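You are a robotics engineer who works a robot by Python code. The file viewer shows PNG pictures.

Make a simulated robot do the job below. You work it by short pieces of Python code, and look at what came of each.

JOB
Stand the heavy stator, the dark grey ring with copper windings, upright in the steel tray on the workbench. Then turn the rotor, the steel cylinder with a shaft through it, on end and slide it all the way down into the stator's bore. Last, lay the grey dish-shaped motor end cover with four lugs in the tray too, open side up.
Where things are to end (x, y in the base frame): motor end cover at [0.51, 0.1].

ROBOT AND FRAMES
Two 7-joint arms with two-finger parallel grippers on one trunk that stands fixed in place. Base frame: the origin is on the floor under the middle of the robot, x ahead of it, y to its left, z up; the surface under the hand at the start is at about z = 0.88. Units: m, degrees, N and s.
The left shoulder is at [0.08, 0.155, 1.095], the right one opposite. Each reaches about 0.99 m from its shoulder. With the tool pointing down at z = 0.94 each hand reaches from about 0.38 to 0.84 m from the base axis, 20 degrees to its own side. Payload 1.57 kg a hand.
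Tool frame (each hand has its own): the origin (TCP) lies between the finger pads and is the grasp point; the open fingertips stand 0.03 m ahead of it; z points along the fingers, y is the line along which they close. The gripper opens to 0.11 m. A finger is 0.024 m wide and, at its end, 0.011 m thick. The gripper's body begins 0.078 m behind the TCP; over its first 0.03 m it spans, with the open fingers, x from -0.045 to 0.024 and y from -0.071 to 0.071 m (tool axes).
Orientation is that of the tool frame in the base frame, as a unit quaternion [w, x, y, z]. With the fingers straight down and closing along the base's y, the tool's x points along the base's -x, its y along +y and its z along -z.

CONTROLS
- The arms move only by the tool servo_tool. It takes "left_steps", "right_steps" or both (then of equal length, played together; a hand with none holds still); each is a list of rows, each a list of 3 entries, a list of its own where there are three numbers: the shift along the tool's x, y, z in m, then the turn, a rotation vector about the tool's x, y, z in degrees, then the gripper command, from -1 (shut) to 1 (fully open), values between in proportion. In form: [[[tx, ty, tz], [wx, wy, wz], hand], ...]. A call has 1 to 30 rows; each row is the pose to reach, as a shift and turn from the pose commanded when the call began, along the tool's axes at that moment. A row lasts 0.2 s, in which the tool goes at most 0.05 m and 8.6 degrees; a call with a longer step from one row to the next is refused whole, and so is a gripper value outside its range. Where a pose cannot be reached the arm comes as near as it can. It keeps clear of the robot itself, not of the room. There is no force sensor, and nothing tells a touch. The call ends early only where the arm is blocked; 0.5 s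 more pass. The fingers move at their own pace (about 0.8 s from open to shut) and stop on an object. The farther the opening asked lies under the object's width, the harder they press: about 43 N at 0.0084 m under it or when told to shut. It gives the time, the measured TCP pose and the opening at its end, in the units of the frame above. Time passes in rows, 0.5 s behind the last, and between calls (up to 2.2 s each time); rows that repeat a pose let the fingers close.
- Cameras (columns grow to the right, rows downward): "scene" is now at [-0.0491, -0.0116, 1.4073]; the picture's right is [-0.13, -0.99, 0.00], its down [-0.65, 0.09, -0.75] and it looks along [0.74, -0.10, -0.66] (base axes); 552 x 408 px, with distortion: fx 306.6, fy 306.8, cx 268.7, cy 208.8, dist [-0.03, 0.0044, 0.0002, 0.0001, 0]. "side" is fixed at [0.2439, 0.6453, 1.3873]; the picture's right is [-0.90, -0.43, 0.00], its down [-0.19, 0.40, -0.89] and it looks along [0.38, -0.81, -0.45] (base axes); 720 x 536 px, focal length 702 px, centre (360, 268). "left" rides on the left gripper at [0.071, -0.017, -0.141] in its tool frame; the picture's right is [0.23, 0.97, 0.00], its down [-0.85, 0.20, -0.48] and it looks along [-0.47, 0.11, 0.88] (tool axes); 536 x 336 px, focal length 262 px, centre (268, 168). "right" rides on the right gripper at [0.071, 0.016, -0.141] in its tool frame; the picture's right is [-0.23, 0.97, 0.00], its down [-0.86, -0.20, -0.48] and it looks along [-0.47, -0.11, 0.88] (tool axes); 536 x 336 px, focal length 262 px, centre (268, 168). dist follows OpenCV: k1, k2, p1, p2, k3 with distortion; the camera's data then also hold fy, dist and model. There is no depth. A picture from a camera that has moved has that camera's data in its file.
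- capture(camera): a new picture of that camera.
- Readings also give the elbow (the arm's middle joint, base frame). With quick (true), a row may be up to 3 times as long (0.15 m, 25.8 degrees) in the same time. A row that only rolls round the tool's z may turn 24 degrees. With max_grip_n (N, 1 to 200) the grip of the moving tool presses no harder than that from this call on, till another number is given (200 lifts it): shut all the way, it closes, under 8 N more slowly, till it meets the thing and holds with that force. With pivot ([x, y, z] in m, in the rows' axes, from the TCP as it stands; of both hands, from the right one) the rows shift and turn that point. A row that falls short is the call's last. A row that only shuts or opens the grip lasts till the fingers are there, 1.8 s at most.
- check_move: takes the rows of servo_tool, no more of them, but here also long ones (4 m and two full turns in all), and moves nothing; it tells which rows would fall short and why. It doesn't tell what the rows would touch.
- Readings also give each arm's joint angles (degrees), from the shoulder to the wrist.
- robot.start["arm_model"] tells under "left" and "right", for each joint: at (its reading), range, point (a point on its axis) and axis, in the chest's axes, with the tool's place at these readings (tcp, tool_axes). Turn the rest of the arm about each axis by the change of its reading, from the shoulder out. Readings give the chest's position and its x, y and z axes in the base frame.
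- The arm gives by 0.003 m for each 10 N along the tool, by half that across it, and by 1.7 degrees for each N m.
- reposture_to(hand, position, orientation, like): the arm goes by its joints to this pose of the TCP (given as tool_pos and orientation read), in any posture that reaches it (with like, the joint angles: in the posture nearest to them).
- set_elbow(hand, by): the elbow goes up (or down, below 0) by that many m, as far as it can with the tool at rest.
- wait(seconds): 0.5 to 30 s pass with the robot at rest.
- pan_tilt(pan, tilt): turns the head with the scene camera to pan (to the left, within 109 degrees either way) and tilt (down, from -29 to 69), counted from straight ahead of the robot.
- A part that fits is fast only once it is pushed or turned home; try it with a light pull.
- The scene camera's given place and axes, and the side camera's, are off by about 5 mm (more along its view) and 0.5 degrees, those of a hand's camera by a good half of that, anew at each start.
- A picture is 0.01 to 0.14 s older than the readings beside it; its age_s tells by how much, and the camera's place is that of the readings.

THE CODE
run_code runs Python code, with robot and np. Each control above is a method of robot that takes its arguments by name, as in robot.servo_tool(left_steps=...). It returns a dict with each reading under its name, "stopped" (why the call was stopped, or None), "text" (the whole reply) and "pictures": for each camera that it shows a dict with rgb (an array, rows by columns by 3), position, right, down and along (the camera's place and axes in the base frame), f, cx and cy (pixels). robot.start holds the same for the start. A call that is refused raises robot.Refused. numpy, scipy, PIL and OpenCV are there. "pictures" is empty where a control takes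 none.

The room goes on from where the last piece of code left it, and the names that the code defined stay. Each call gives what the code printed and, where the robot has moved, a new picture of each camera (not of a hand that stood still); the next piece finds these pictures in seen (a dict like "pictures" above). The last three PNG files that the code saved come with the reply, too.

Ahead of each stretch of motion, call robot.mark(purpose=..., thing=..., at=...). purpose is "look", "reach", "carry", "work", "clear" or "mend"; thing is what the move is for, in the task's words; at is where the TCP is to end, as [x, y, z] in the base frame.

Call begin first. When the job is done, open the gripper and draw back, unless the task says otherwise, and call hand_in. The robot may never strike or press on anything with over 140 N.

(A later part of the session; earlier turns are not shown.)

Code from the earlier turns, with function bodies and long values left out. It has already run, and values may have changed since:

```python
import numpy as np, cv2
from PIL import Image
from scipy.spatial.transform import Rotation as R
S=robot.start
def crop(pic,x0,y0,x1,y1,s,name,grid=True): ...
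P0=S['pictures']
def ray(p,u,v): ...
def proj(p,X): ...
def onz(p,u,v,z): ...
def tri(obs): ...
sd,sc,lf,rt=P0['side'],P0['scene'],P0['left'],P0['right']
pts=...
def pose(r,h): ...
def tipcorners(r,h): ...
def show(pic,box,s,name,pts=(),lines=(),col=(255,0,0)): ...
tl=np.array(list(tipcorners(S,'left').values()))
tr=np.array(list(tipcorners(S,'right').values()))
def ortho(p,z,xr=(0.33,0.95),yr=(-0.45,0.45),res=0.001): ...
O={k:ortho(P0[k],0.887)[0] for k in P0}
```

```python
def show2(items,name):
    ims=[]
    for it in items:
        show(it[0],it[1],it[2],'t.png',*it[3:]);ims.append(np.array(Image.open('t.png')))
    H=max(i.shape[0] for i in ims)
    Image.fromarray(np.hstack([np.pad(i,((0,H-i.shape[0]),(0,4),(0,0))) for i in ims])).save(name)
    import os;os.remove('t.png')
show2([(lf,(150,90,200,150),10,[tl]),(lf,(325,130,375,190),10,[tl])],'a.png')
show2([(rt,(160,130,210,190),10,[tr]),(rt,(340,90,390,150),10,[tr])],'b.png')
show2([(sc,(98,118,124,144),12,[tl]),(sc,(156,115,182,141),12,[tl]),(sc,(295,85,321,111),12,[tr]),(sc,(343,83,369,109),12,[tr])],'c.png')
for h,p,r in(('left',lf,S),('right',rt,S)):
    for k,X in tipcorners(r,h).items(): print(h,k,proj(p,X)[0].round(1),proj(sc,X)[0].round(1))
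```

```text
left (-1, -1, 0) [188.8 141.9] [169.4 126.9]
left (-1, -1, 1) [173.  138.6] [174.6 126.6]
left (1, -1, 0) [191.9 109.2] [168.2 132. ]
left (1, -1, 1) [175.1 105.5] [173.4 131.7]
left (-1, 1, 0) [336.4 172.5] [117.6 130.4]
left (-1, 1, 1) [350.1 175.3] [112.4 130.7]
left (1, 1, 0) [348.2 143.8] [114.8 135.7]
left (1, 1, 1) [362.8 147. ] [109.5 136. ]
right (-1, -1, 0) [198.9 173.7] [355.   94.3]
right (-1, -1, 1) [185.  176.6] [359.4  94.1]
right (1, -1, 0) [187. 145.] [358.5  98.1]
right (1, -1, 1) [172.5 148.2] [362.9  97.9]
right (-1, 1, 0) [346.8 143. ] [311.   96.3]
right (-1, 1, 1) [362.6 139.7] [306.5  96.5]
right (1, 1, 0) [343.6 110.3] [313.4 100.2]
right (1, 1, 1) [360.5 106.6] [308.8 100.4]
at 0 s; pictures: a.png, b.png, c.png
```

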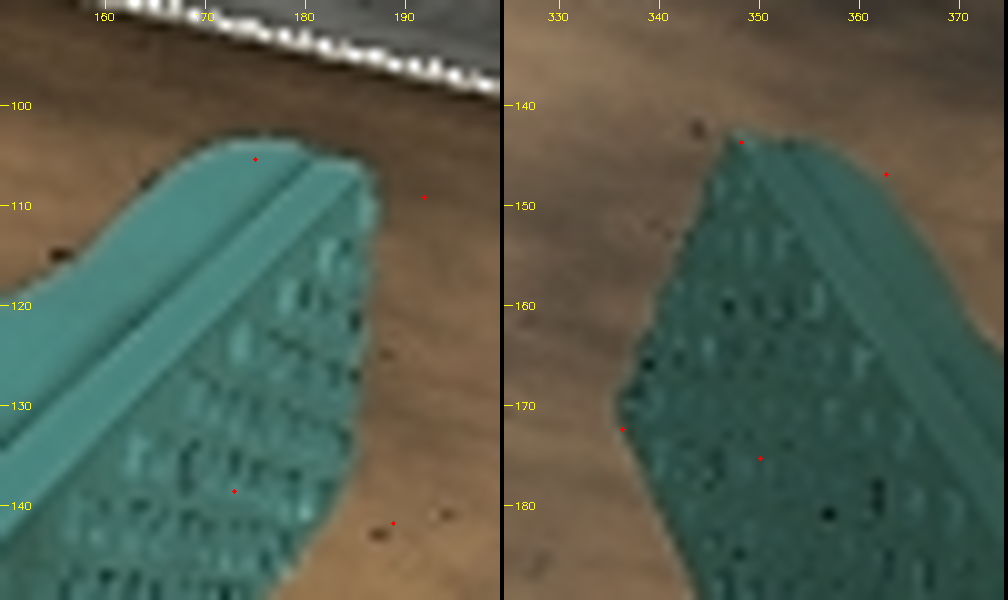

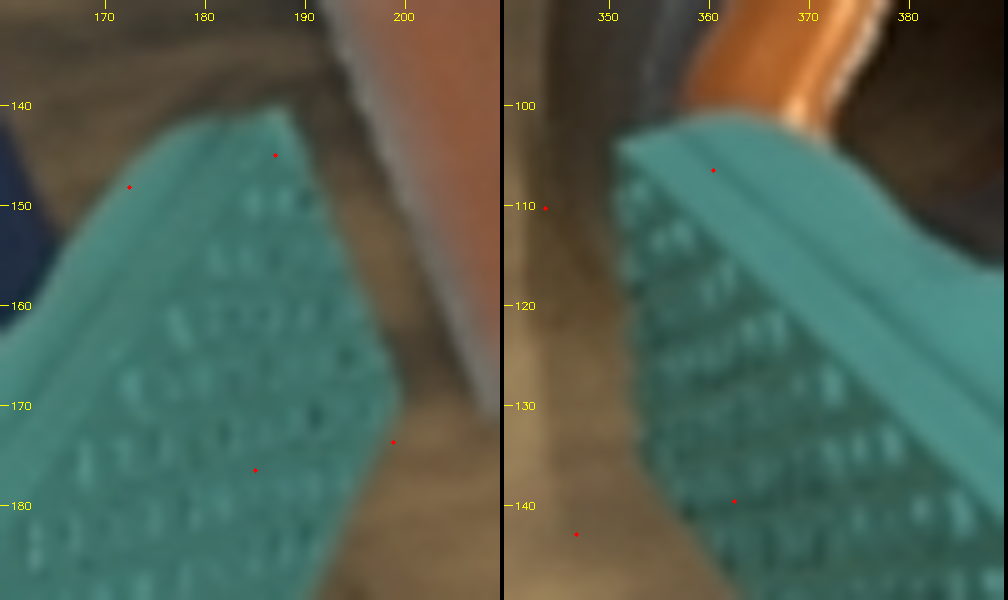

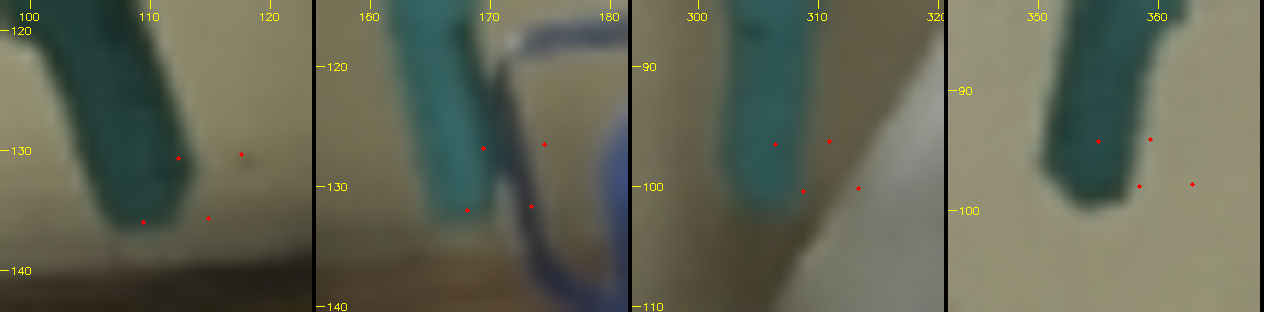

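```python
from scipy.optimize import least_squares
import copy
CAMS=['side','scene','left','right']
CORR={k:np.zeros(6) for k in CAMS}
def fix(p,k,c=None):
    c=CORR[k] if c is None else c
    M=np.c_[p['right'],p['down'],p['along']];U,_,Vt=np.linalg.svd(M);M=U@Vt
    q=dict(p);q['position']=p['position']+M@c[3:]
    M=M@R.from_rotvec(c[:3]).as_matrix()
    q['right'],q['down'],q['along']=M.T
    return q
def rays(p,uv):
    uv=np.asarray(uv,float).reshape(-1,2)
    if 'dist' in p:
        K=np.array([[p['f'],0,p['cx']],[0,p['fy'],p['cy']],[0,0,1]])
        xy=cv2.undistortPoints(uv[:,None,:],K,p['dist'])[:,0]
    else: xy=(uv+0.5-[p['cx'],p['cy']])/p['f']
    return p['along']+xy[:,:1]*p['right']+xy[:,1:]*p['down']
def onzs(p,uv,z):
    d=rays(p,uv);return p['position']+d*((z-p['position'][2])/d[:,2])[:,None]
V={'sd0':('side',sd),'sc0':('scene',sc),'lf0':('left',lf),'rt0':('right',rt)}
def gv(n,C=None): k,p=V[n];return fix(p,k,None if C is None else C[k])
def woodmask(im):
    h=cv2.cvtColor(cv2.GaussianBlur(im,(0,0),1.5),cv2.COLOR_RGB2HSV)
    return h
def matchplane(a,b,z,boxes,half=22,step=22,sr=14,thr=0.8):
    pa,pb=gv(a),gv(b)
    A,xs,ys=ortho(pa,z);B=ortho(pb,z)[0]
    def prep(I):
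        g=np.log(cv2.cvtColor(I,cv2.COLOR_RGB2GRAY).astype(np.float32)+8)
        return cv2.GaussianBlur(g,(0,0),1.6)-cv2.GaussianBlur(g,(0,0),9)
    va=cv2.erode((A.sum(2)>0).astype(np.uint8),np.ones((9,9)));vb=cv2.erode((B.sum(2)>0).astype(np.uint8),np.ones((9,9)))
    A,B=prep(A),prep(B);out=[]
    for (x0,x1,y0,y1) in boxes:
      for x in np.arange(x0+half/1000,x1-half/1000+1e-6,step/1000):
        for y in np.arange(y0+half/1000,y1-half/1000+1e-6,step/1000):
            i=int(round((xs[0]-x)*1000));j=int(round((ys[0]-y)*1000))
            if i-half-sr<0 or j-half-sr<0 or i+half+sr+1>A.shape[0] or j+half+sr+1>A.shape[1]: continue
            if not va[i-half:i+half+1,j-half:j+half+1].all() or not vb[i-half:i+half+1,j-half:j+half+1].all(): continue
            c=cv2.matchTemplate(B[i-half-sr:i+half+sr+1,j-half-sr:j+half+sr+1],A[i-half:i+half+1,j-half:j+half+1],cv2.TM_CCOEFF_NORMED)
            u,v=np.unravel_index(c.argmax(),c.shape)
            if c[u,v]<thr or min(u,v)==0 or max(u,v)==2*sr: continue
            du=0.5*(c[u-1,v]-c[u+1,v])/(c[u-1,v]-2*c[u,v]+c[u+1,v]);dv=0.5*(c[u,v-1]-c[u,v+1])/(c[u,v-1]-2*c[u,v]+c[u,v+1])
            Xa=np.array([xs[i],ys[j],z]);Xb=Xa-np.array([u+du-sr,v+dv-sr,0])/1000
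            out.append(np.r_[proj(pa,Xa)[0],proj(pb,Xb)[0]])
    return np.array(out).reshape(-1,4)
TIPS=[]
def addtips(view,r,h,d,s=1.0):
    for k,uv in d.items(): TIPS.append((view,pose(r,h),r[h+'_opening']/2,k,np.array(uv),s))
addtips('sd0',S,'left',{(-1,1,1):(189.3,295),(1,1,1):(211,300.8),(1,1,0):(219.7,296),(-1,-1,0):(267,241.3),(1,-1,0):(288,244.7),(1,-1,1):(293,240.7)})
addtips('sd0',S,'right',{(-1,1,1):(348.7,129.3),(1,1,1):(363.5,131.3),(1,1,0):(367.7,129.8),(-1,-1,0):(384.3,110),(1,-1,0):(398.7,111.7),(1,-1,1):(401.7,109.5)})
addtips('lf0',S,'left',{(1,-1,0):(186.8,105.7),(-1,-1,0):(184.7,137),(1,1,0):(346.8,142.3),(-1,1,0):(335.3,170.3)})
addtips('rt0',S,'right',{(1,-1,0):(188.2,140),(-1,-1,0):(199.7,169.5),(1,1,0):(350.6,103.6),(-1,1,0):(353,136)})
addtips('sc0',S,'left',{(1,1,0):(112,136.3),(-1,1,0):(114,131),(1,-1,0):(165,133.6)})
addtips('sc0',S,'right',{(1,-1,0):(353.5,100),(-1,-1,0):(350,96),(1,1,0):(308.3,102)})
nm={id(sd):'sd0',id(sc):'sc0',id(lf):'lf0',id(rt):'rt0'}
FREE={k:[(nm[id(p)],u,v) for p,u,v in o] for k,o in pts.items() if k in('trayFL','trayFR','trayNR','trayNL','A','B','C','D','chockNL','speck')}
PL=[]
ZP=np.array([0.887,0.889])
def BA(verbose=True):
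    global ZP
    fk=list(FREE);X0=[tri([(gv(n),u,v) for n,u,v in FREE[k]])[0] for k in fk]
    x0=np.r_[np.concatenate([CORR[k] for k in CAMS]),ZP,0.012,0.03,0,0,0,np.ravel(X0)]
    def res(x,parts=False):
        C={k:x[6*i:6*i+6] for i,k in enumerate(CAMS)};G={n:gv(n,C) for n in V}
        zp=x[24:26];hw,tz,yo,ox,oy=x[26:31];X=x[31:].reshape(-1,3)
        pr=np.concatenate([C[k]/np.r_[[np.radians(0.5 if i<2 else 0.3)]*3,[0.005 if i<2 else 0.003]*3] for i,k in enumerate(CAMS)]+[[(hw-0.012)/0.0007,(tz-0.03)/0.0015,yo/0.0005,(zp[1]-zp[0]-0.002)/0.002,ox/0.5,oy/0.5]])
        t=np.concatenate([(proj(G[v],p+M@np.array([k[0]*hw,k[1]*(w+yo+k[2]*0.0105),tz]))[0]-uv)/s for v,(p,M),w,k,uv,s in TIPS])
        f=np.concatenate([(proj(G[n],X[i])[0]-[u,v])/0.6 for i,k in enumerate(fk) for n,u,v in FREE[k]])
        pl=[((onzs(G[a],m[:,:2],zp[z])-onzs(G[b],m[:,2:],zp[z]))[:,:2]/0.0008).ravel() for a,b,z,m in PL if len(m)]
        if parts: return pr,t,f,pl
        return np.concatenate([pr,t,f]+pl)
    s=least_squares(res,x0,loss='soft_l1',x_scale=0.001)
    x=s.x
    for i,k in enumerate(CAMS): CORR[k]=x[6*i:6*i+6]
    ZP=x[24:26]
    if verbose:
        for k in CAMS: print(k,np.degrees(CORR[k][:3]).round(2),(CORR[k][3:]*1000).round(1))
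        cov=np.linalg.inv(s.jac.T@s.jac)
        print('z',ZP,np.sqrt(np.diag(cov))[24:26],'finger',x[26:29])
        pr,t,f,pl=res(x,True);print('tips',t.round(1));print('free rms',np.sqrt((f**2).mean()),'planes',[(len(p)//2,np.median(abs(p)).round(2)) for p in pl])
        for i,k in enumerate(fk): print(k,x[31+3*i:34+3*i])
BA()
WB=[(0.645,0.80,-0.03,0.085),(0.64,0.70,-0.03,0.35),(0.42,0.70,0.215,0.36),(0.70,0.85,0.21,0.33),(0.58,0.85,-0.275,-0.19),(0.38,0.62,-0.42,-0.33)]
TB=[(0.43,0.60,-0.09,0.17)]
PL=[]
for a,b in[('sd0','sc0'),('sd0','lf0'),('sd0','rt0'),('sc0','lf0'),('sc0','rt0'),('lf0','rt0')]:
    PL.append((a,b,0,matchplane(a,b,ZP[0],WB,sr=8)));PL.append((a,b,1,matchplane(a,b,ZP[1],TB,sr=8)))
print([(a,b,z,len(m)) for a,b,z,m in PL])
BA()
```

```text
side [ 0.12 -0.1  -0.01] [2.3 4.4 1.1]
scene [ 0.06  0.39 -0.09] [ 4.9 -0.2 -8.8]
left [ 0.05 -0.07 -0.38] [2.3 2.2 1.8]
right [-0.07 -0.01  0.05] [-2.4  3.5  4.2]
Traceback (most recent call last):
  File "code8", line 84, in <module>
    BA()
    ~~^^
  File "code8", line 80, in BA
    cov=np.linalg.inv(s.jac.T@s.jac)
numpy.linalg.LinAlgError: Singular matrix
at 0 s; pictures: none, as the robot has not moved
```

```python
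ZP=np.array([0.887,0.889])
WB=[(0.645,0.80,-0.03,0.085),(0.64,0.70,-0.03,0.35),(0.42,0.70,0.215,0.36),(0.70,0.85,0.21,0.33),(0.58,0.85,-0.275,-0.19),(0.38,0.62,-0.42,-0.33)]
TB=[(0.43,0.60,-0.09,0.17)]
for it in range(2):
    PL=[]
    for a,b in[('sd0','sc0'),('sd0','lf0'),('sd0','rt0'),('sc0','lf0'),('sc0','rt0'),('lf0','rt0')]:
        PL.append((a,b,0,matchplane(a,b,ZP[0],WB,sr=10)));PL.append((a,b,1,matchplane(a,b,ZP[1],TB,sr=10)))
    print([(a,b,z,len(m)) for a,b,z,m in PL])
    BA()
```

```text
[('sd0', 'sc0', 0, 44), ('sd0', 'sc0', 1, 9), ('sd0', 'lf0', 0, 31), ('sd0', 'lf0', 1, 11), ('sd0', 'rt0', 0, 0), ('sd0', 'rt0', 1, 0), ('sc0', 'lf0', 0, 44), ('sc0', 'lf0', 1, 12), ('sc0', 'rt0', 0, 36), ('sc0', 'rt0', 1, 0), ('lf0', 'rt0', 0, 2), ('lf0', 'rt0', 1, 0)]
side [-0.01 -0.03 -0.11] [1.4 2.7 1.6]
scene [-0.11  0.63  0.05] [ 1.8 -2.4 -9. ]
left [ 0.12 -0.06 -0.39] [2.3 2.2 1.6]
right [-0.25 -0.11 -0.11] [-2.1  2.9  4.1]
z [0.8794 0.8814] [0.0015 0.0015] finger [0.0116 0.0298 0.0005]
tips [-0.1  0.7  1.1  0.7 -0.1 -0.1  0.4 -0.2 -0.1  0.6  0.5  0.5 -0.1 -0.3  0.5 -0.3 -0.4 -0.7  0.2 -0.8  0.  -0.8 -0.3 -0.2  0.6  0.2 -0.3  0.9 -0.2
  0.  -0.3  0.  -0.  -0.1  0.1 -1.  -0.1  0.4  0.1  0.6 -0.4  0.4  0.2  0.6  0.1 -0.5 -0.3 -0.3 -0.   0.1  0.  -0.2]
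free rms 0.4235602347153173 planes [(44, np.float64(0.25)), (9, np.float64(0.08)), (31, np.float64(0.09)), (11, np.float64(0.16)), (44, np.float64(0.2)), (12, np.float64(0.15)), (36, np.float64(0.21)), (2, np.float64(0.14))]
trayFL [0.6174 0.1998 0.9099]
trayFR [ 0.619  -0.1193  0.9085]
trayNR [ 0.4016 -0.1196  0.9094]
trayNL [0.4009 0.198  0.9087]
A [ 0.5672 -0.2501  0.9176]
B [ 0.4999 -0.1833  0.9179]
C [ 0.4329 -0.2497  0.9185]
D [ 0.5001 -0.3145  0.9189]
chockNL [0.7135 0.1929 0.8903]
speck [ 0.7084 -0.0414  0.8794]
[('sd0', 'sc0', 0, 46), ('sd0', 'sc0', 1, 56), ('sd0', 'lf0', 0, 27), ('sd0', 'lf0', 1, 10), ('sd0', 'rt0', 0, 24), ('sd0', 'rt0', 1, 0), ('sc0', 'lf0', 0, 51), ('sc0', 'lf0', 1, 10), ('sc0', 'rt0', 0, 32), ('sc0', 'rt0', 1, 0), ('lf0', 'rt0', 0, 2), ('lf0', 'rt0', 1, 0)]
side [-0.01 -0.04 -0.09] [1.6 2.8 1.3]
scene [-0.1   0.65  0.05] [ 1.6 -2.2 -9.2]
left [ 0.08 -0.05 -0.35] [2.3 2.1 1.6]
right [-0.27 -0.12 -0.09] [-2.   2.8  4.4]
z [0.8792 0.8813] [0.0015 0.0015] finger [0.0116 0.0297 0.0005]
tips [-0.1  0.7  1.1  0.7 -0.  -0.1  0.4 -0.2 -0.1  0.6  0.4  0.5 -0.1 -0.3  0.5 -0.3 -0.5 -0.7  0.1 -0.7 -0.  -0.8 -0.4 -0.1  0.6  0.3 -0.2  1.  -0.2
  0.  -0.3 -0.  -0.2 -0.1 -0.  -1.  -0.1  0.3  0.1  0.6 -0.4  0.4  0.2  0.6  0.1 -0.5 -0.4 -0.2 -0.1  0.1  0.  -0.2]
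free rms 0.43651075736297057 planes [(46, np.float64(0.2)), (56, np.float64(0.1)), (27, np.float64(0.14)), (10, np.float64(0.11)), (24, np.float64(0.2)), (51, np.float64(0.22)), (10, np.float64(0.11)), (32, np.float64(0.22)), (2, np.float64(0.19))]
trayFL [0.6175 0.1999 0.9098]
trayFR [ 0.619  -0.1194  0.9083]
trayNR [ 0.4016 -0.1196  0.9093]
trayNL [0.4009 0.1981 0.9086]
A [ 0.5673 -0.2501  0.9175]
B [ 0.4999 -0.1834  0.9178]
C [ 0.4329 -0.2498  0.9183]
D [ 0.5001 -0.3146  0.9188]
chockNL [0.7136 0.1929 0.8902]
speck [ 0.7084 -0.0414  0.8794]
at 0 s; pictures: none, as the robot has not moved
```

```python
def circ(c,r,ax=(0,0,1),n=120):
    ax=np.array(ax,float);ax/=np.linalg.norm(ax)
    a=np.cross(ax,[0,1,0.01]) if abs(ax[1])<0.9 else np.cross(ax,[1,0,0]);a/=np.linalg.norm(a);b=np.cross(ax,a)
    t=np.linspace(0,2*np.pi,n)
    return np.array(c)+r*(np.outer(np.cos(t),a)+np.outer(np.sin(t),b))
def dcurve(p,L,uv):
    q=proj(p,L);uv=np.asarray(uv,float);A=q[:-1];D=q[1:]-A
    t=np.clip(((uv[:,None]-A)*D).sum(2)/((D*D).sum(1)+1e-12),0,1)
    E=uv[:,None]-(A+t[...,None]*D);d=np.linalg.norm(E,axis=2);i=d.argmin(1);k=np.arange(len(uv))
    return d[k,i]*np.sign(D[i,0]*E[k,i,1]-D[i,1]*E[k,i,0])
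def fitc(obs,x0):
    s=least_squares(lambda x:np.concatenate([dcurve(gv(n) if isinstance(n,str) else n,circ(x[:3],x[3]),uv) for n,uv in obs]),x0,x_scale=0.001)
    print(s.x,s.fun.round(1));return s.x
st=fitc([('sd0',[(256,278.8),(267,284.7),(279.5,286.8),(296.2,287.2),(311.2,283.8),(321.2,279.8),(252,271),(330.8,270)]),
('lf0',[(26.2,92.2),(44.5,97.2),(60.3,107),(74.5,122.8),(82,137.8),(82.5,152.8)]),
('rt0',[(358.2,85.8),(372,67.8),(386.2,59.2),(407.8,55.3)])],[0.7,-0.1,0.94,0.055])
cx,cy,zt,Ro=st
Ls=[circ([cx,cy,zt],Ro),circ([cx,cy,0.891],Ro),circ([cx,cy,zt],0.031),circ([cx,cy,zt+0.005],0.031),circ([cx,cy,zt+0.005],0.052)]
show(gv('sd0'),(240,230,345,335),8,'a.png',[],Ls)
show2([(gv('lf0'),(0,70,120,180),5,[],Ls),(gv('rt0'),(335,40,450,150),5,[],Ls)],'b.png')
```

```text
[ 0.7037 -0.1046  0.9454  0.0547] [-0.1  0.2 -0.1  0.3 -0.2 -0.1 -0.3  0.4 -0.   0.1 -0.  -0.5  0.1  0.5 -0.2  0.2 -0.1 -0.2]
at 0 s; pictures: a.png, b.png
```

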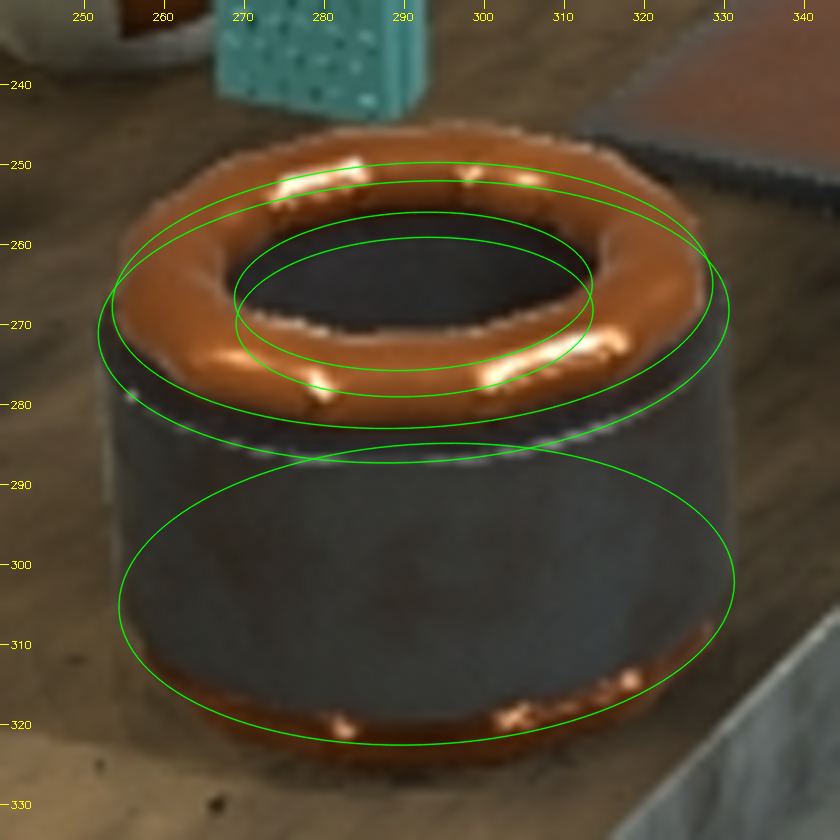

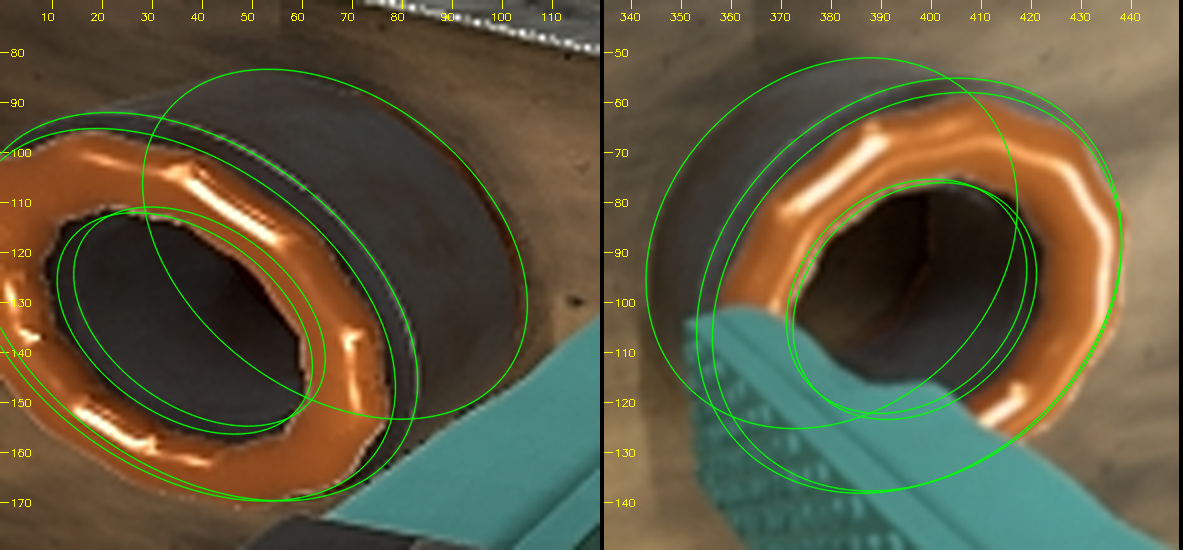

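```python
f6=lambda L,x0,y0,s:[(x0+X/s-0.5,y0+Y/s-0.5) for X,Y in L]
def fitx(obs,x0):
    s=least_squares(lambda x:np.concatenate([dcurve(gv(n),circ(x[:3],x[3],(1,0,0)),uv) for n,uv in obs]),x0,x_scale=0.001)
    print(s.x,s.fun.round(1));return s.x
# near face of end ring
e=fitx([('sd0',f6([(548,370),(572,305),(615,250),(665,220),(706,245),(720,300),(690,420),(630,485),(570,485),(546,440)],70,330,6)),
('lf0',f6([(358,340),(400,385),(470,408),(540,415),(600,402),(622,370),(590,315),(430,283)],170,120,8)),
('sc0',f6([(272,210),(230,228),(217,255),(235,290),(310,290),(330,250),(315,222)],130,130,6))],[0.705,0.15,0.907,0.027])
c1=fitx([('sd0',f6([(500,385),(512,320),(550,255),(600,210),(650,195),(505,450)],70,330,6)),
('lf0',f6([(340,365),(365,410),(430,445),(510,460),(590,448),(632,410)],170,120,8))],[0.71,0.15,0.907,0.028])
y0,z0=c1[1],c1[2]
for nme,view,uv in [('longend','sd0',f6([(135,197)],70,330,6)[0]),('shortend','sd0',f6([(706,380)],70,330,6)[0]),('coreFar top','sd0',f6([(405,137)],70,330,6)[0])]:
    o,d=ray(gv(view),*uv);print(nme,o+d*(y0-o[1])/d[1])
Ls=[circ([x,y0,z0],r,(1,0,0)) for x,r in[(e[0],e[3]),(c1[0],c1[3]),(c1[0]+0.05,c1[3]),(2*c1[0]+0.05-e[0],e[3]),(0.688,0.006),(0.815,0.006)]]
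show(gv('sd0'),(80,340,210,440),8,'a.png',[],Ls)
show2([(gv('lf0'),(195,140,265,215),8,[],Ls),(gv('sc0'),(155,140,200,190),12,[],Ls)],'b.png')
```

```text
[0.7079 0.1492 0.9072 0.0261] [ 0.2  0.2  0.4 -0.4  0.3  0.5  0.  -0.1  0.1  0.2 -0.2 -0.3  0.1 -0.  -0.2  0.  -0.6  0.2 -0.1  0.4 -0.2 -0.7  0.4 -0.2 -0.8]
[0.7152 0.1495 0.9081 0.029 ] [ 0.2 -0.3  0.2  0.5 -0.2  0.1  0.2 -0.2 -0.2 -0.2  0.1 -0.2]
longend [0.832  0.1495 0.9074]
shortend [0.6911 0.1495 0.9078]
coreFar top [0.7566 0.1495 0.9431]
at 0 s; pictures: a.png, b.png
```

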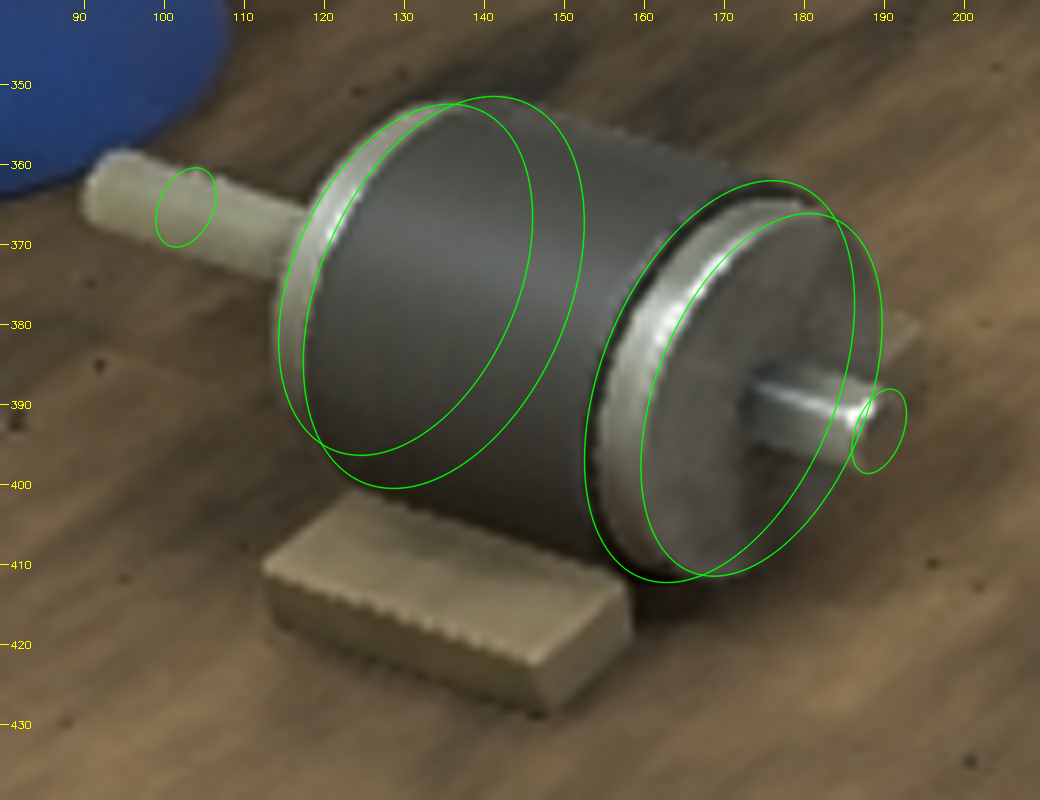

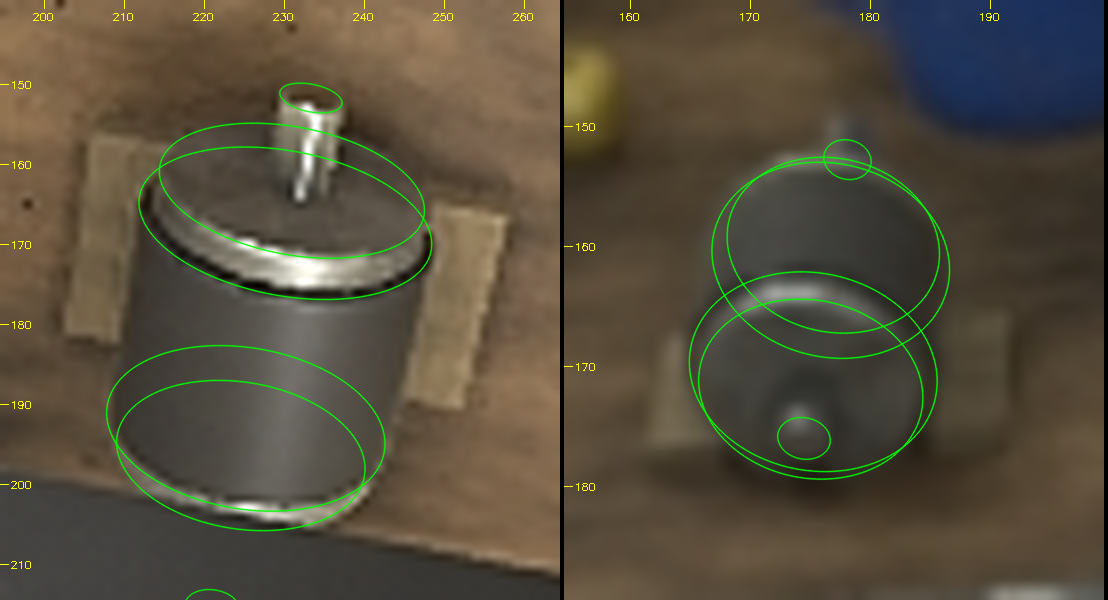

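```python
from math import comb
CMD={h:pose(S,h) for h in('left','right')};GR={'left':1.0,'right':1.0}
RD=np.diag([-1.,1,-1])
def rot(ax,deg): return R.from_rotvec(np.radians(deg)*np.array(ax,float)/np.linalg.norm(ax)).as_matrix()
def g_of(w): return float(np.clip(w/0.11*2-1,-1,1))
def torows(h,poses,base=None):
    p0,M0=CMD[h] if base is None else base
    return [[(M0.T@(p-p0)).round(5).tolist(),np.degrees(R.from_matrix(M0.T@M).as_rotvec()).round(3).tolist(),round(float(g),4)] for p,M,g in poses]
print('can top',tri([(gv('sd0'),131,195),(gv('sc0'),224,94)]),'can neck',tri([(gv('sd0'),60,262),(gv('sc0'),188,111)]),'lever',tri([(gv('sd0'),15,289),(gv('sc0'),171.5,113)]))
# bore edge at the core top
for v,L in(('lf0',f6([(92,480),(105,520),(140,560),(200,600),(255,620)],0,50,6)),('rt0',f6([(500,463),(540,480),(575,515),(590,560),(585,600)],320,0,6))):
    X=onzs(gv(v),L,zt);print(v,np.linalg.norm(X[:,:2]-[cx,cy],axis=1))
pl,Ml=pose(S,'left')
show(gv('sd0'),(160,0,360,180),5,'a.png',[pl+Ml@np.array([x,-0.017,z]) for x in(0.071,0.09,0.11) for z in(-0.141,-0.16,-0.18)],[circ(pl+[0,0,z],0.045) for z in(0.14,0.2,0.243)])
for sgn in(1,-1):
    ps=[(pl+(np.array([0.786,0.1495,1.0])-pl)*t,rot([0,0,1],sgn*179.9*t)@RD,1) for t in np.linspace(0.1,1,10)]
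    ps.append((np.array([0.786,0.1495,0.912]),ps[-1][1],1))
    r=robot.check_move(left_steps=torows('left',ps));print(sgn,r['text'])
```

```text
can top (array([ 0.8862, -0.0097,  1.0585]), [1.1, 1.1]) can neck (array([0.9015, 0.1078, 1.0067]), [1.2, 1.2]) lever (array([0.9189, 0.1632, 0.994 ]), [0.5, 0.5])
lf0 [0.0311 0.0322 0.0314 0.0301 0.0295]
rt0 [0.0295 0.0289 0.029  0.0296 0.0295]
1 every row is in reach
-1 every row is in reach
at 0 s; pictures: scene, side, a.png
```

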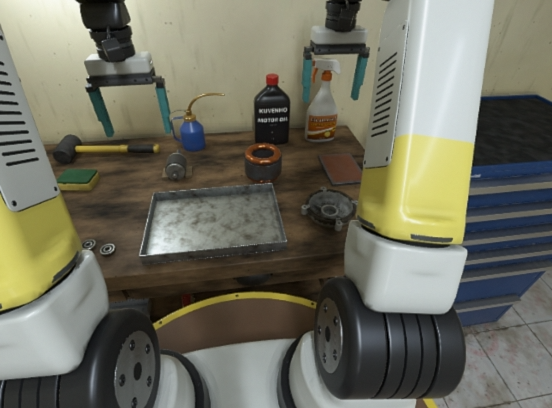

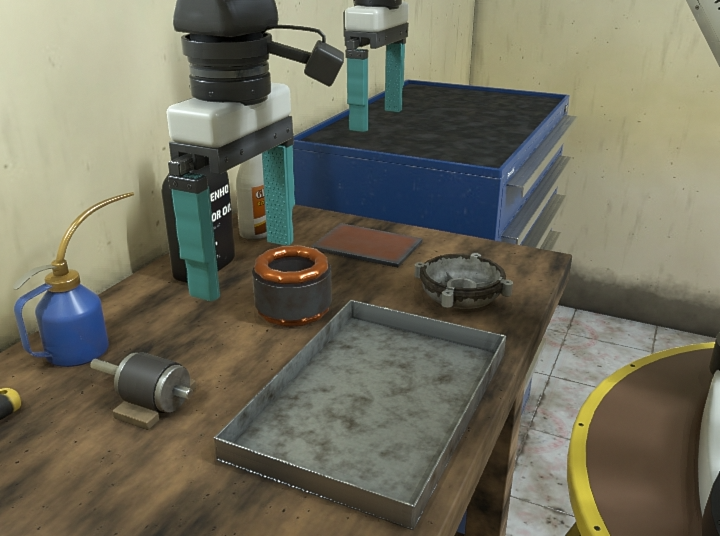

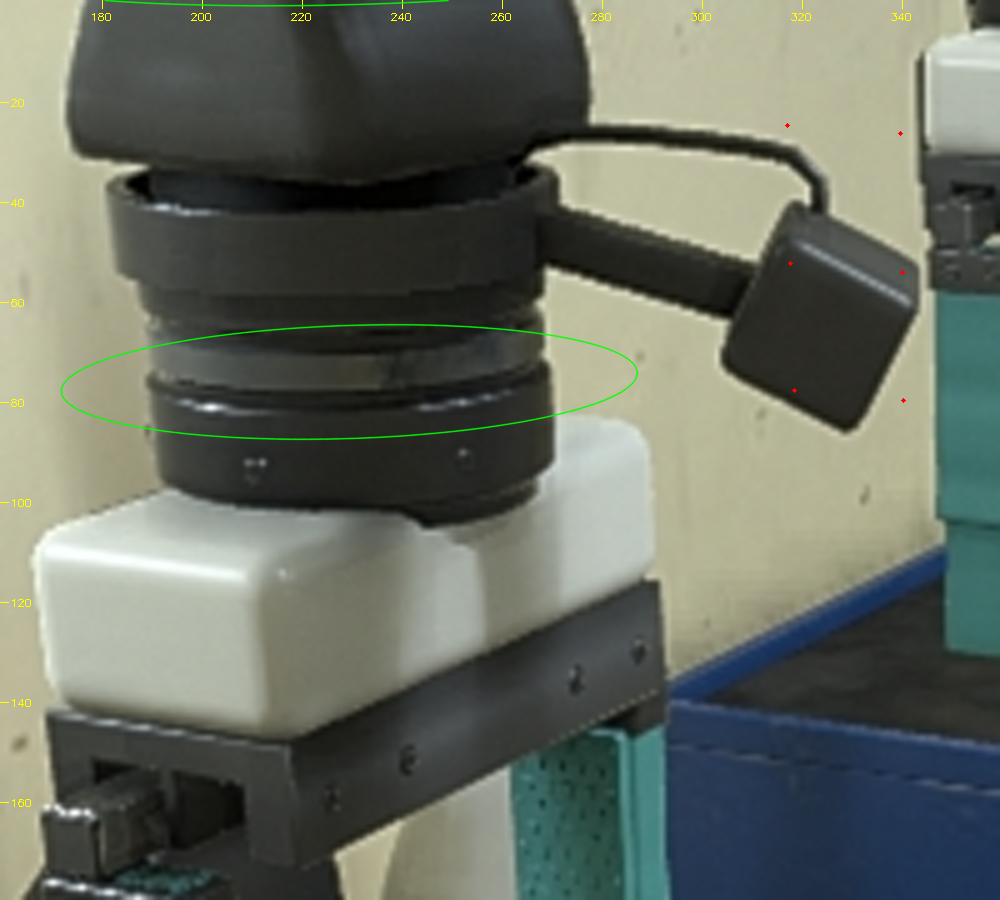

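```python
from scipy.spatial.transform import Slerp
def bez(P,t):
    P=np.array(P,float);n=len(P)-1
    return sum(comb(n,i)*t**i*(1-t)**(n-i)*P[i] for i in range(n+1))
def ease(u,a=0.3):
    u=np.clip(u,0,1);v=1/(1-a)
    return float(v*u*u/(2*a) if u<a else (1-v*(1-u)**2/(2*a) if u>1-a else v*(u-a/2)))
def mk(h,ctrl,M1=None,g1=None,vmax=0.04,wmax=8.0,rw=(0,1),gw=(0,0.7),start=None,Mf=None,nmin=2,a=0.3):
    p0,M0,g0=(CMD[h][0],CMD[h][1],GR[h]) if start is None else start
    M1=M0 if M1 is None else M1;g1=g0 if g1 is None else g1
    rv=R.from_matrix(M1@M0.T).as_rotvec()
    for n in range(nmin,90):
        out=[]
        for i in range(1,n+1):
            u=i/n;s=ease(u,a);sr=ease((u-rw[0])/(rw[1]-rw[0]),min(a,0.2))
            M=Mf(sr) if Mf else R.from_rotvec(rv*sr).as_matrix()@M0
            out.append((bez([p0]+list(ctrl),s),M,g0+(g1-g0)*np.clip((u-gw[0])/(gw[1]-gw[0]),0,1)))
        q=[(p0,M0,g0)]+out
        if all(np.linalg.norm(b[0]-a_[0])<=vmax and np.degrees(R.from_matrix(b[1]@a_[1].T).magnitude())<=wmax for a_,b in zip(q,q[1:])): return out
LOG=[]
def go(left=None,right=None,**kw):
    d={h:list(p) for h,p in(('left',left),('right',right)) if p}
    n=max(len(p) for p in d.values())
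    for h in d: d[h]+= [d[h][-1]]*(n-len(d[h]))
    assert n<=30,n
    r=robot.servo_tool(**{h+'_steps':torows(h,p) for h,p in d.items()},**kw)
    for h,p in d.items():
        CMD[h]=(p[-1][0],p[-1][1]);GR[h]=p[-1][2]
        m,Mm=pose(r,h)
        print(h,n,'rows; at',m,'err mm',((m-CMD[h][0])*1000).round(1),'deg',np.degrees(R.from_matrix(Mm@CMD[h][1].T).as_rotvec()).round(2),'open',r[h+'_opening'],'J',r[h+'_joint angles'])
    if r['stopped']: print('STOPPED',r['text'])
    LOG.append(r);return r
SG=np.array([cx,cy+0.0415,0.937])
pre=SG+[0,0,0.075]
robot.mark(purpose='reach',thing='stator',at=SG.tolist())
r1=go(right=mk('right',[[0.69,-0.12,1.13],pre+[0,0,0.05],pre],RD,g_of(0.056)))
print(r1['pictures'].keys())
```

```text
right 13 rows; at [ 0.7024 -0.0642  1.0129] err mm [-1.3 -1.1  0.9] deg [-0.11  0.11 -0.11] open 0.0561 J [-10.4, 43.5, 0.6, 71.3, -10.3, 67.2, 15.1]
dict_keys([])
at 4 s; pictures: scene, right, side
```

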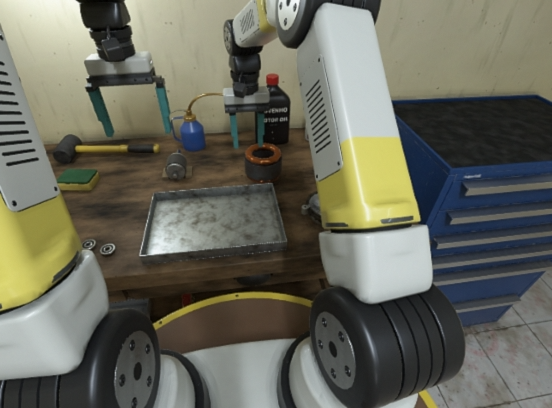

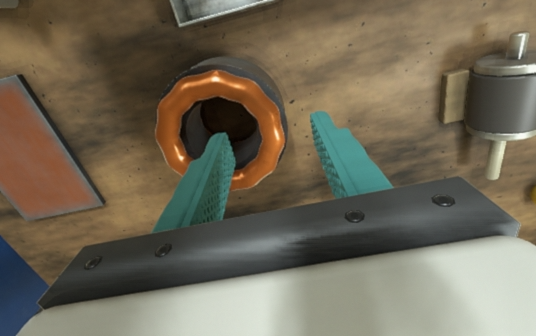

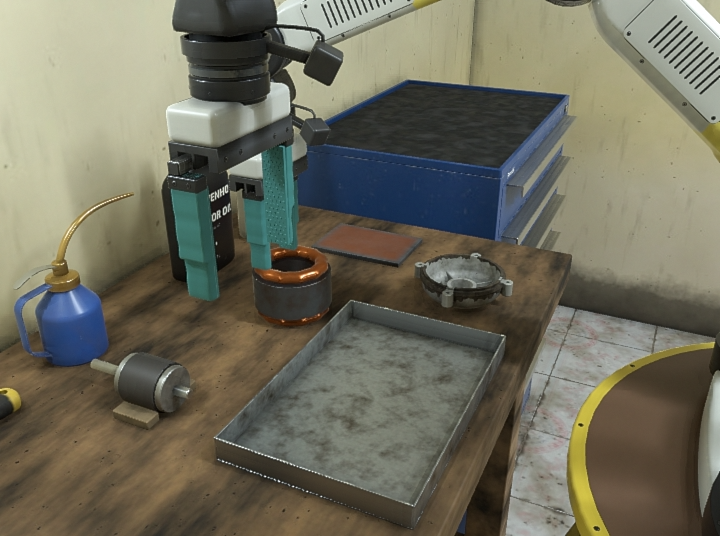

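```python
V['rt1']=('right',seen['right'])
print({k:v for k,v in seen['right'].items() if k!='rgb'})
for b in('sd0','lf0','rt0','sc0'):
    PL.append(('rt1',b,0,matchplane('rt1',b,ZP[0],[(0.64,0.72,-0.03,0.09),(0.63,0.80,-0.28,-0.19),(0.62,0.70,0.0,0.2)],sr=6)))
BA()
Ls=[circ([cx,cy,zt],Ro),circ([cx,cy,0.895],Ro),circ([cx,cy,zt],0.030),circ([cx,cy,0.895],0.030)]
show(gv('rt1'),(140,40,310,200),6,'a.png',[],Ls)
im=gv('rt1');im=dict(im,rgb=(255*(im['rgb']/255.)**0.5).astype(np.uint8))
crop(im,170,85,270,175,10,'b.png')
Ls=[circ([x,y0,z0],r,(1,0,0)) for x,r in[(0.708,0.026),(0.715,0.029),(0.765,0.029),(0.772,0.026),(0.69,0.006),(0.83,0.006)]]
show(gv('rt1'),(430,20,536,190),6,'c.png',[],Ls)
```

```text
{'position': array([ 0.6306, -0.0468,  1.1538]), 'right': array([ 0.2291,  0.9734, -0.0037]), 'down': array([ 0.8565, -0.1997,  0.4759]), 'along': array([ 0.4624, -0.1122, -0.8795]), 'f': 262.2, 'cx': 268.0, 'cy': 168.0, 'age_s': 0.029}
side [ 0.05  0.1  -0.03] [-0.8  2.8  7.4]
scene [-0.14  0.82  0.14] [-1.2 -4.3 -5.2]
left [ 0.08 -0.42 -0.32] [3.1 2.2 2.9]
right [-0.07 -0.15  0.01] [-1.   3.2  5.6]
z [0.8811 0.8832] [0.0016 0.0016] finger [0.0115 0.0294 0.0001]
tips [-0.6  1.3  0.7  1.3 -0.3  0.5 -0.1  0.2 -0.4  1.   0.2  0.9 -0.2 -0.8  0.4 -0.8 -0.5 -1.2 -0.2 -1.1 -0.4 -1.2 -0.7 -0.5  1.   0.1  0.2  0.9  0.6
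 -0.3  0.5 -0.2 -1.6  0.4 -1.3 -0.5 -1.5  0.4 -1.1  0.8 -1.1  0.7 -0.6  0.8 -0.5 -0.3  0.  -0.4  0.2 -0.   0.5 -0.3]
free rms 0.46396118223460775 planes [(46, np.float64(0.2)), (56, np.float64(0.1)), (27, np.float64(0.12)), (10, np.float64(0.16)), (24, np.float64(0.19)), (51, np.float64(0.17)), (10, np.float64(0.21)), (32, np.float64(0.24)), (2, np.float64(0.26)), (10, np.float64(0.15)), (16, np.float64(0.14)), (14, np.float64(0.35))]
trayFL [0.6177 0.1983 0.9117]
trayFR [ 0.6187 -0.1193  0.9102]
trayNR [ 0.4029 -0.1186  0.9109]
trayNL [0.403  0.197  0.9104]
A [ 0.5673 -0.249   0.9191]
B [ 0.5003 -0.1823  0.9194]
C [ 0.4336 -0.2482  0.9199]
D [ 0.5002 -0.3128  0.9204]
chockNL [0.7132 0.1909 0.8921]
speck [ 0.7079 -0.0422  0.8811]
at 4 s; pictures: a.png, b.png, c.png
```

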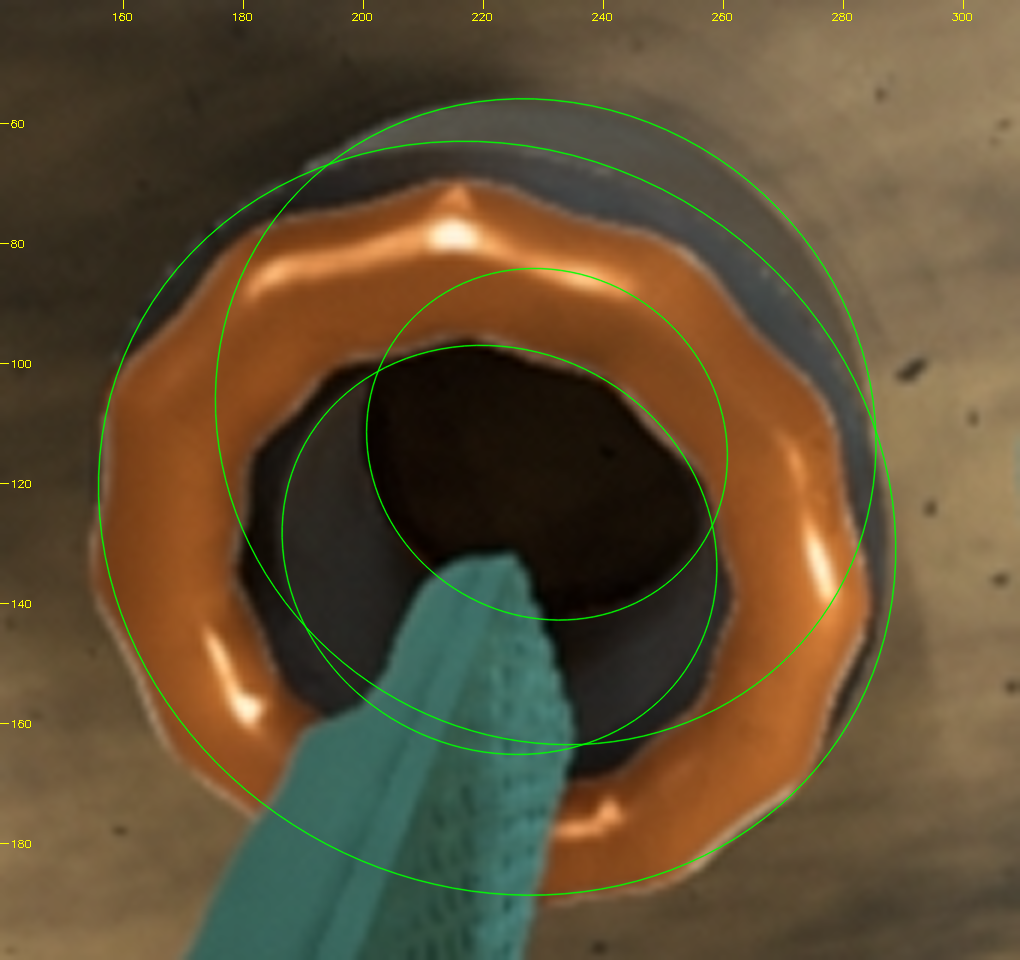

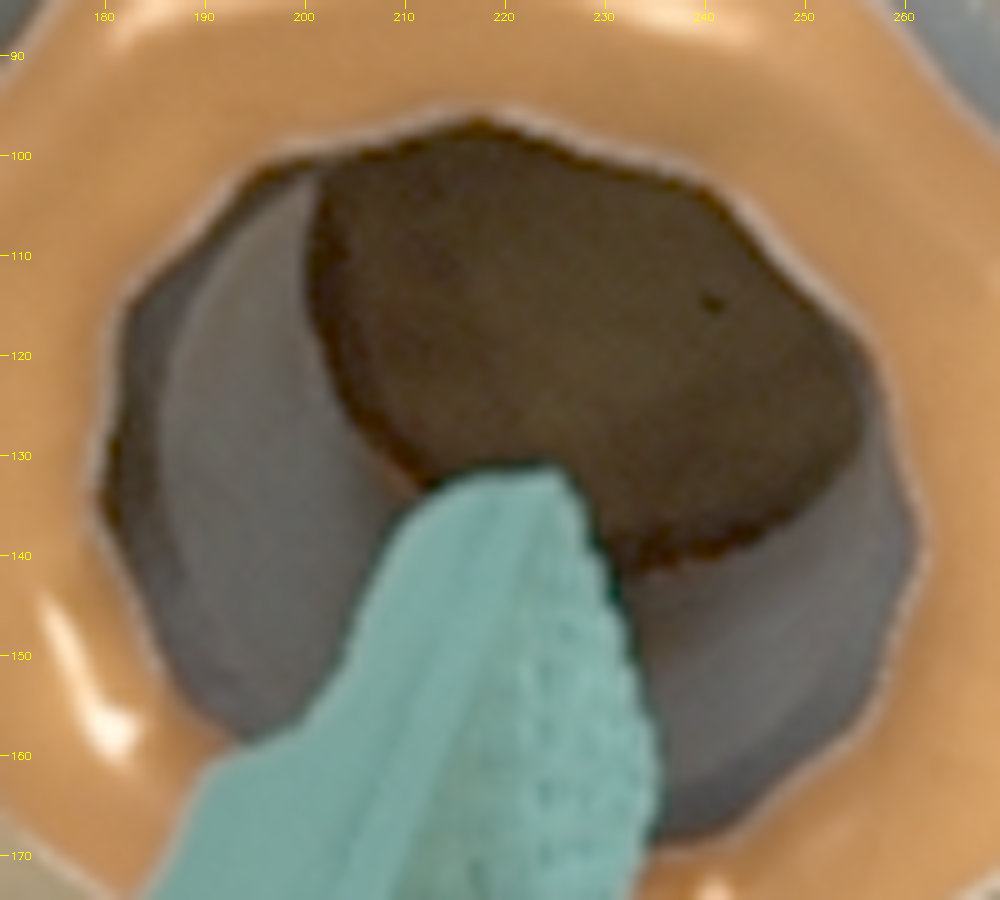

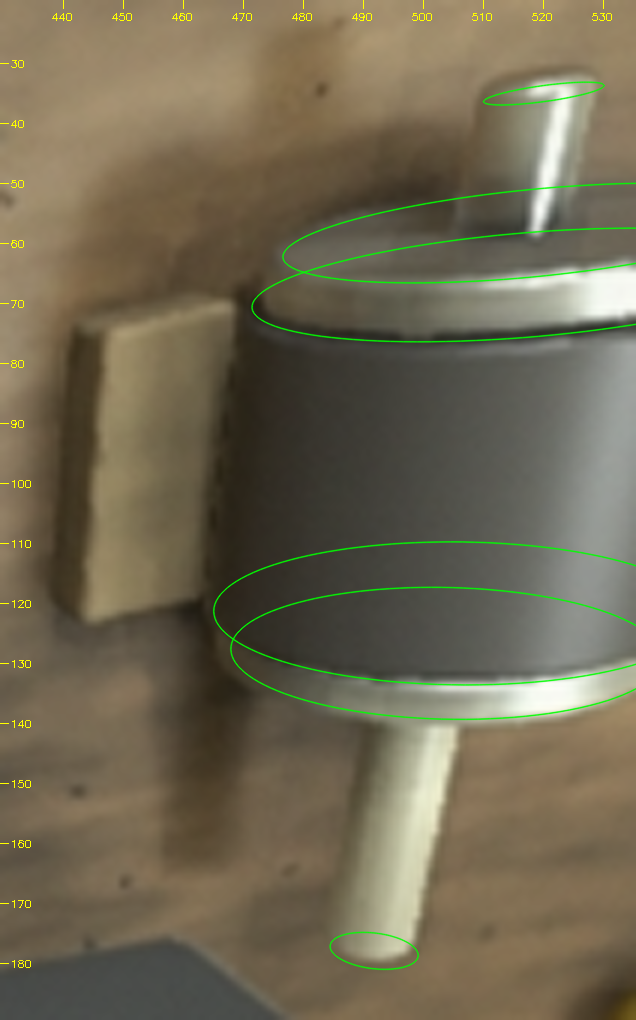

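```python
p=mk('right',[SG],vmax=0.025)
p+=[(SG,RD,-1.0)]
r2=go(right=p+[p[-1]]*2)
```

```text
right 8 rows; at [ 0.7025 -0.0645  0.9376] err mm [-1.2 -1.4  0.6] deg [0.   0.11 0.23] open 0.0279 J [-9.5, 47.9, 0.1, 75.9, -10.8, 58.1, 15.1]
at 6 s; pictures: scene, right, side
```

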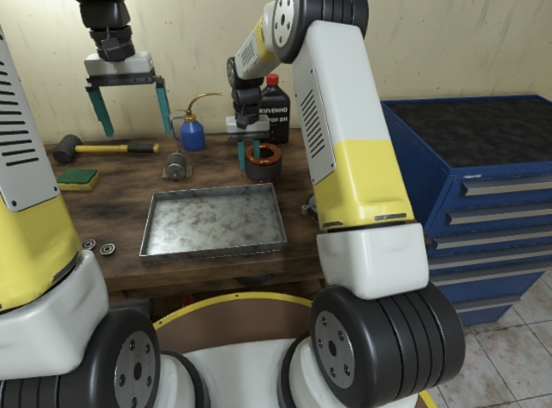

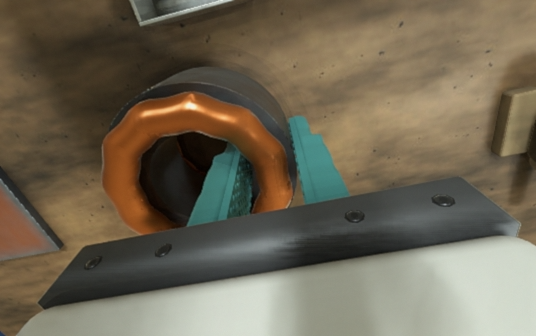

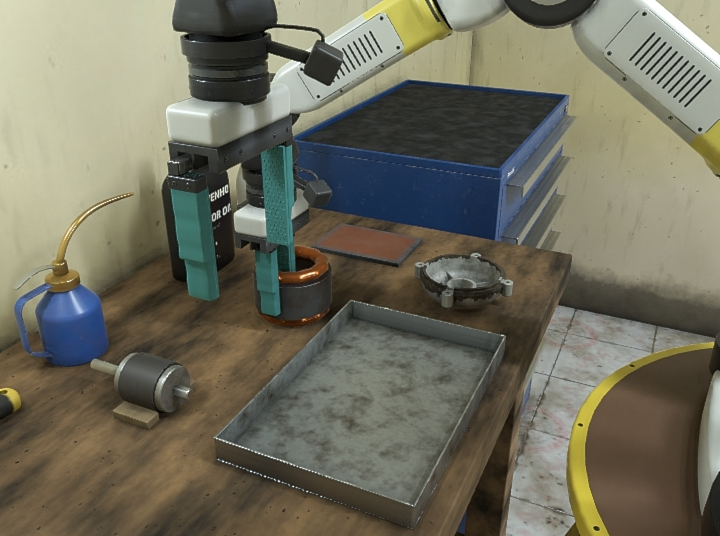

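```python
V['rt2']=('right',seen['right'])
SP=np.array([0.53,-0.04+0.0415,0.939])
robot.mark(purpose='carry',thing='stator',at=SP.tolist())
r3=go(right=mk('right',[SG+[0,0,0.04],SG+[-0.012,0.004,0.062]],vmax=0.02))
a=V['rt2'][1]['rgb'];b=robot.capture(camera='right')['pictures']['right']['rgb']
Image.fromarray(cv2.resize(np.hstack([a[50:250,90:330],b[50:250,90:330]]),None,fx=3,fy=3,interpolation=cv2.INTER_CUBIC)).save('a.png')
```

```text
right 5 rows; at [ 0.6911 -0.0588  0.9994] err mm [-0.6  0.3  0.4] deg [-0.23  0.11  0.  ] open 0.0246 J [-11.0, 42.5, 0.2, 75.7, -10.4, 64.0, 15.8]
at 8 s; pictures: scene, right, side, a.png
```

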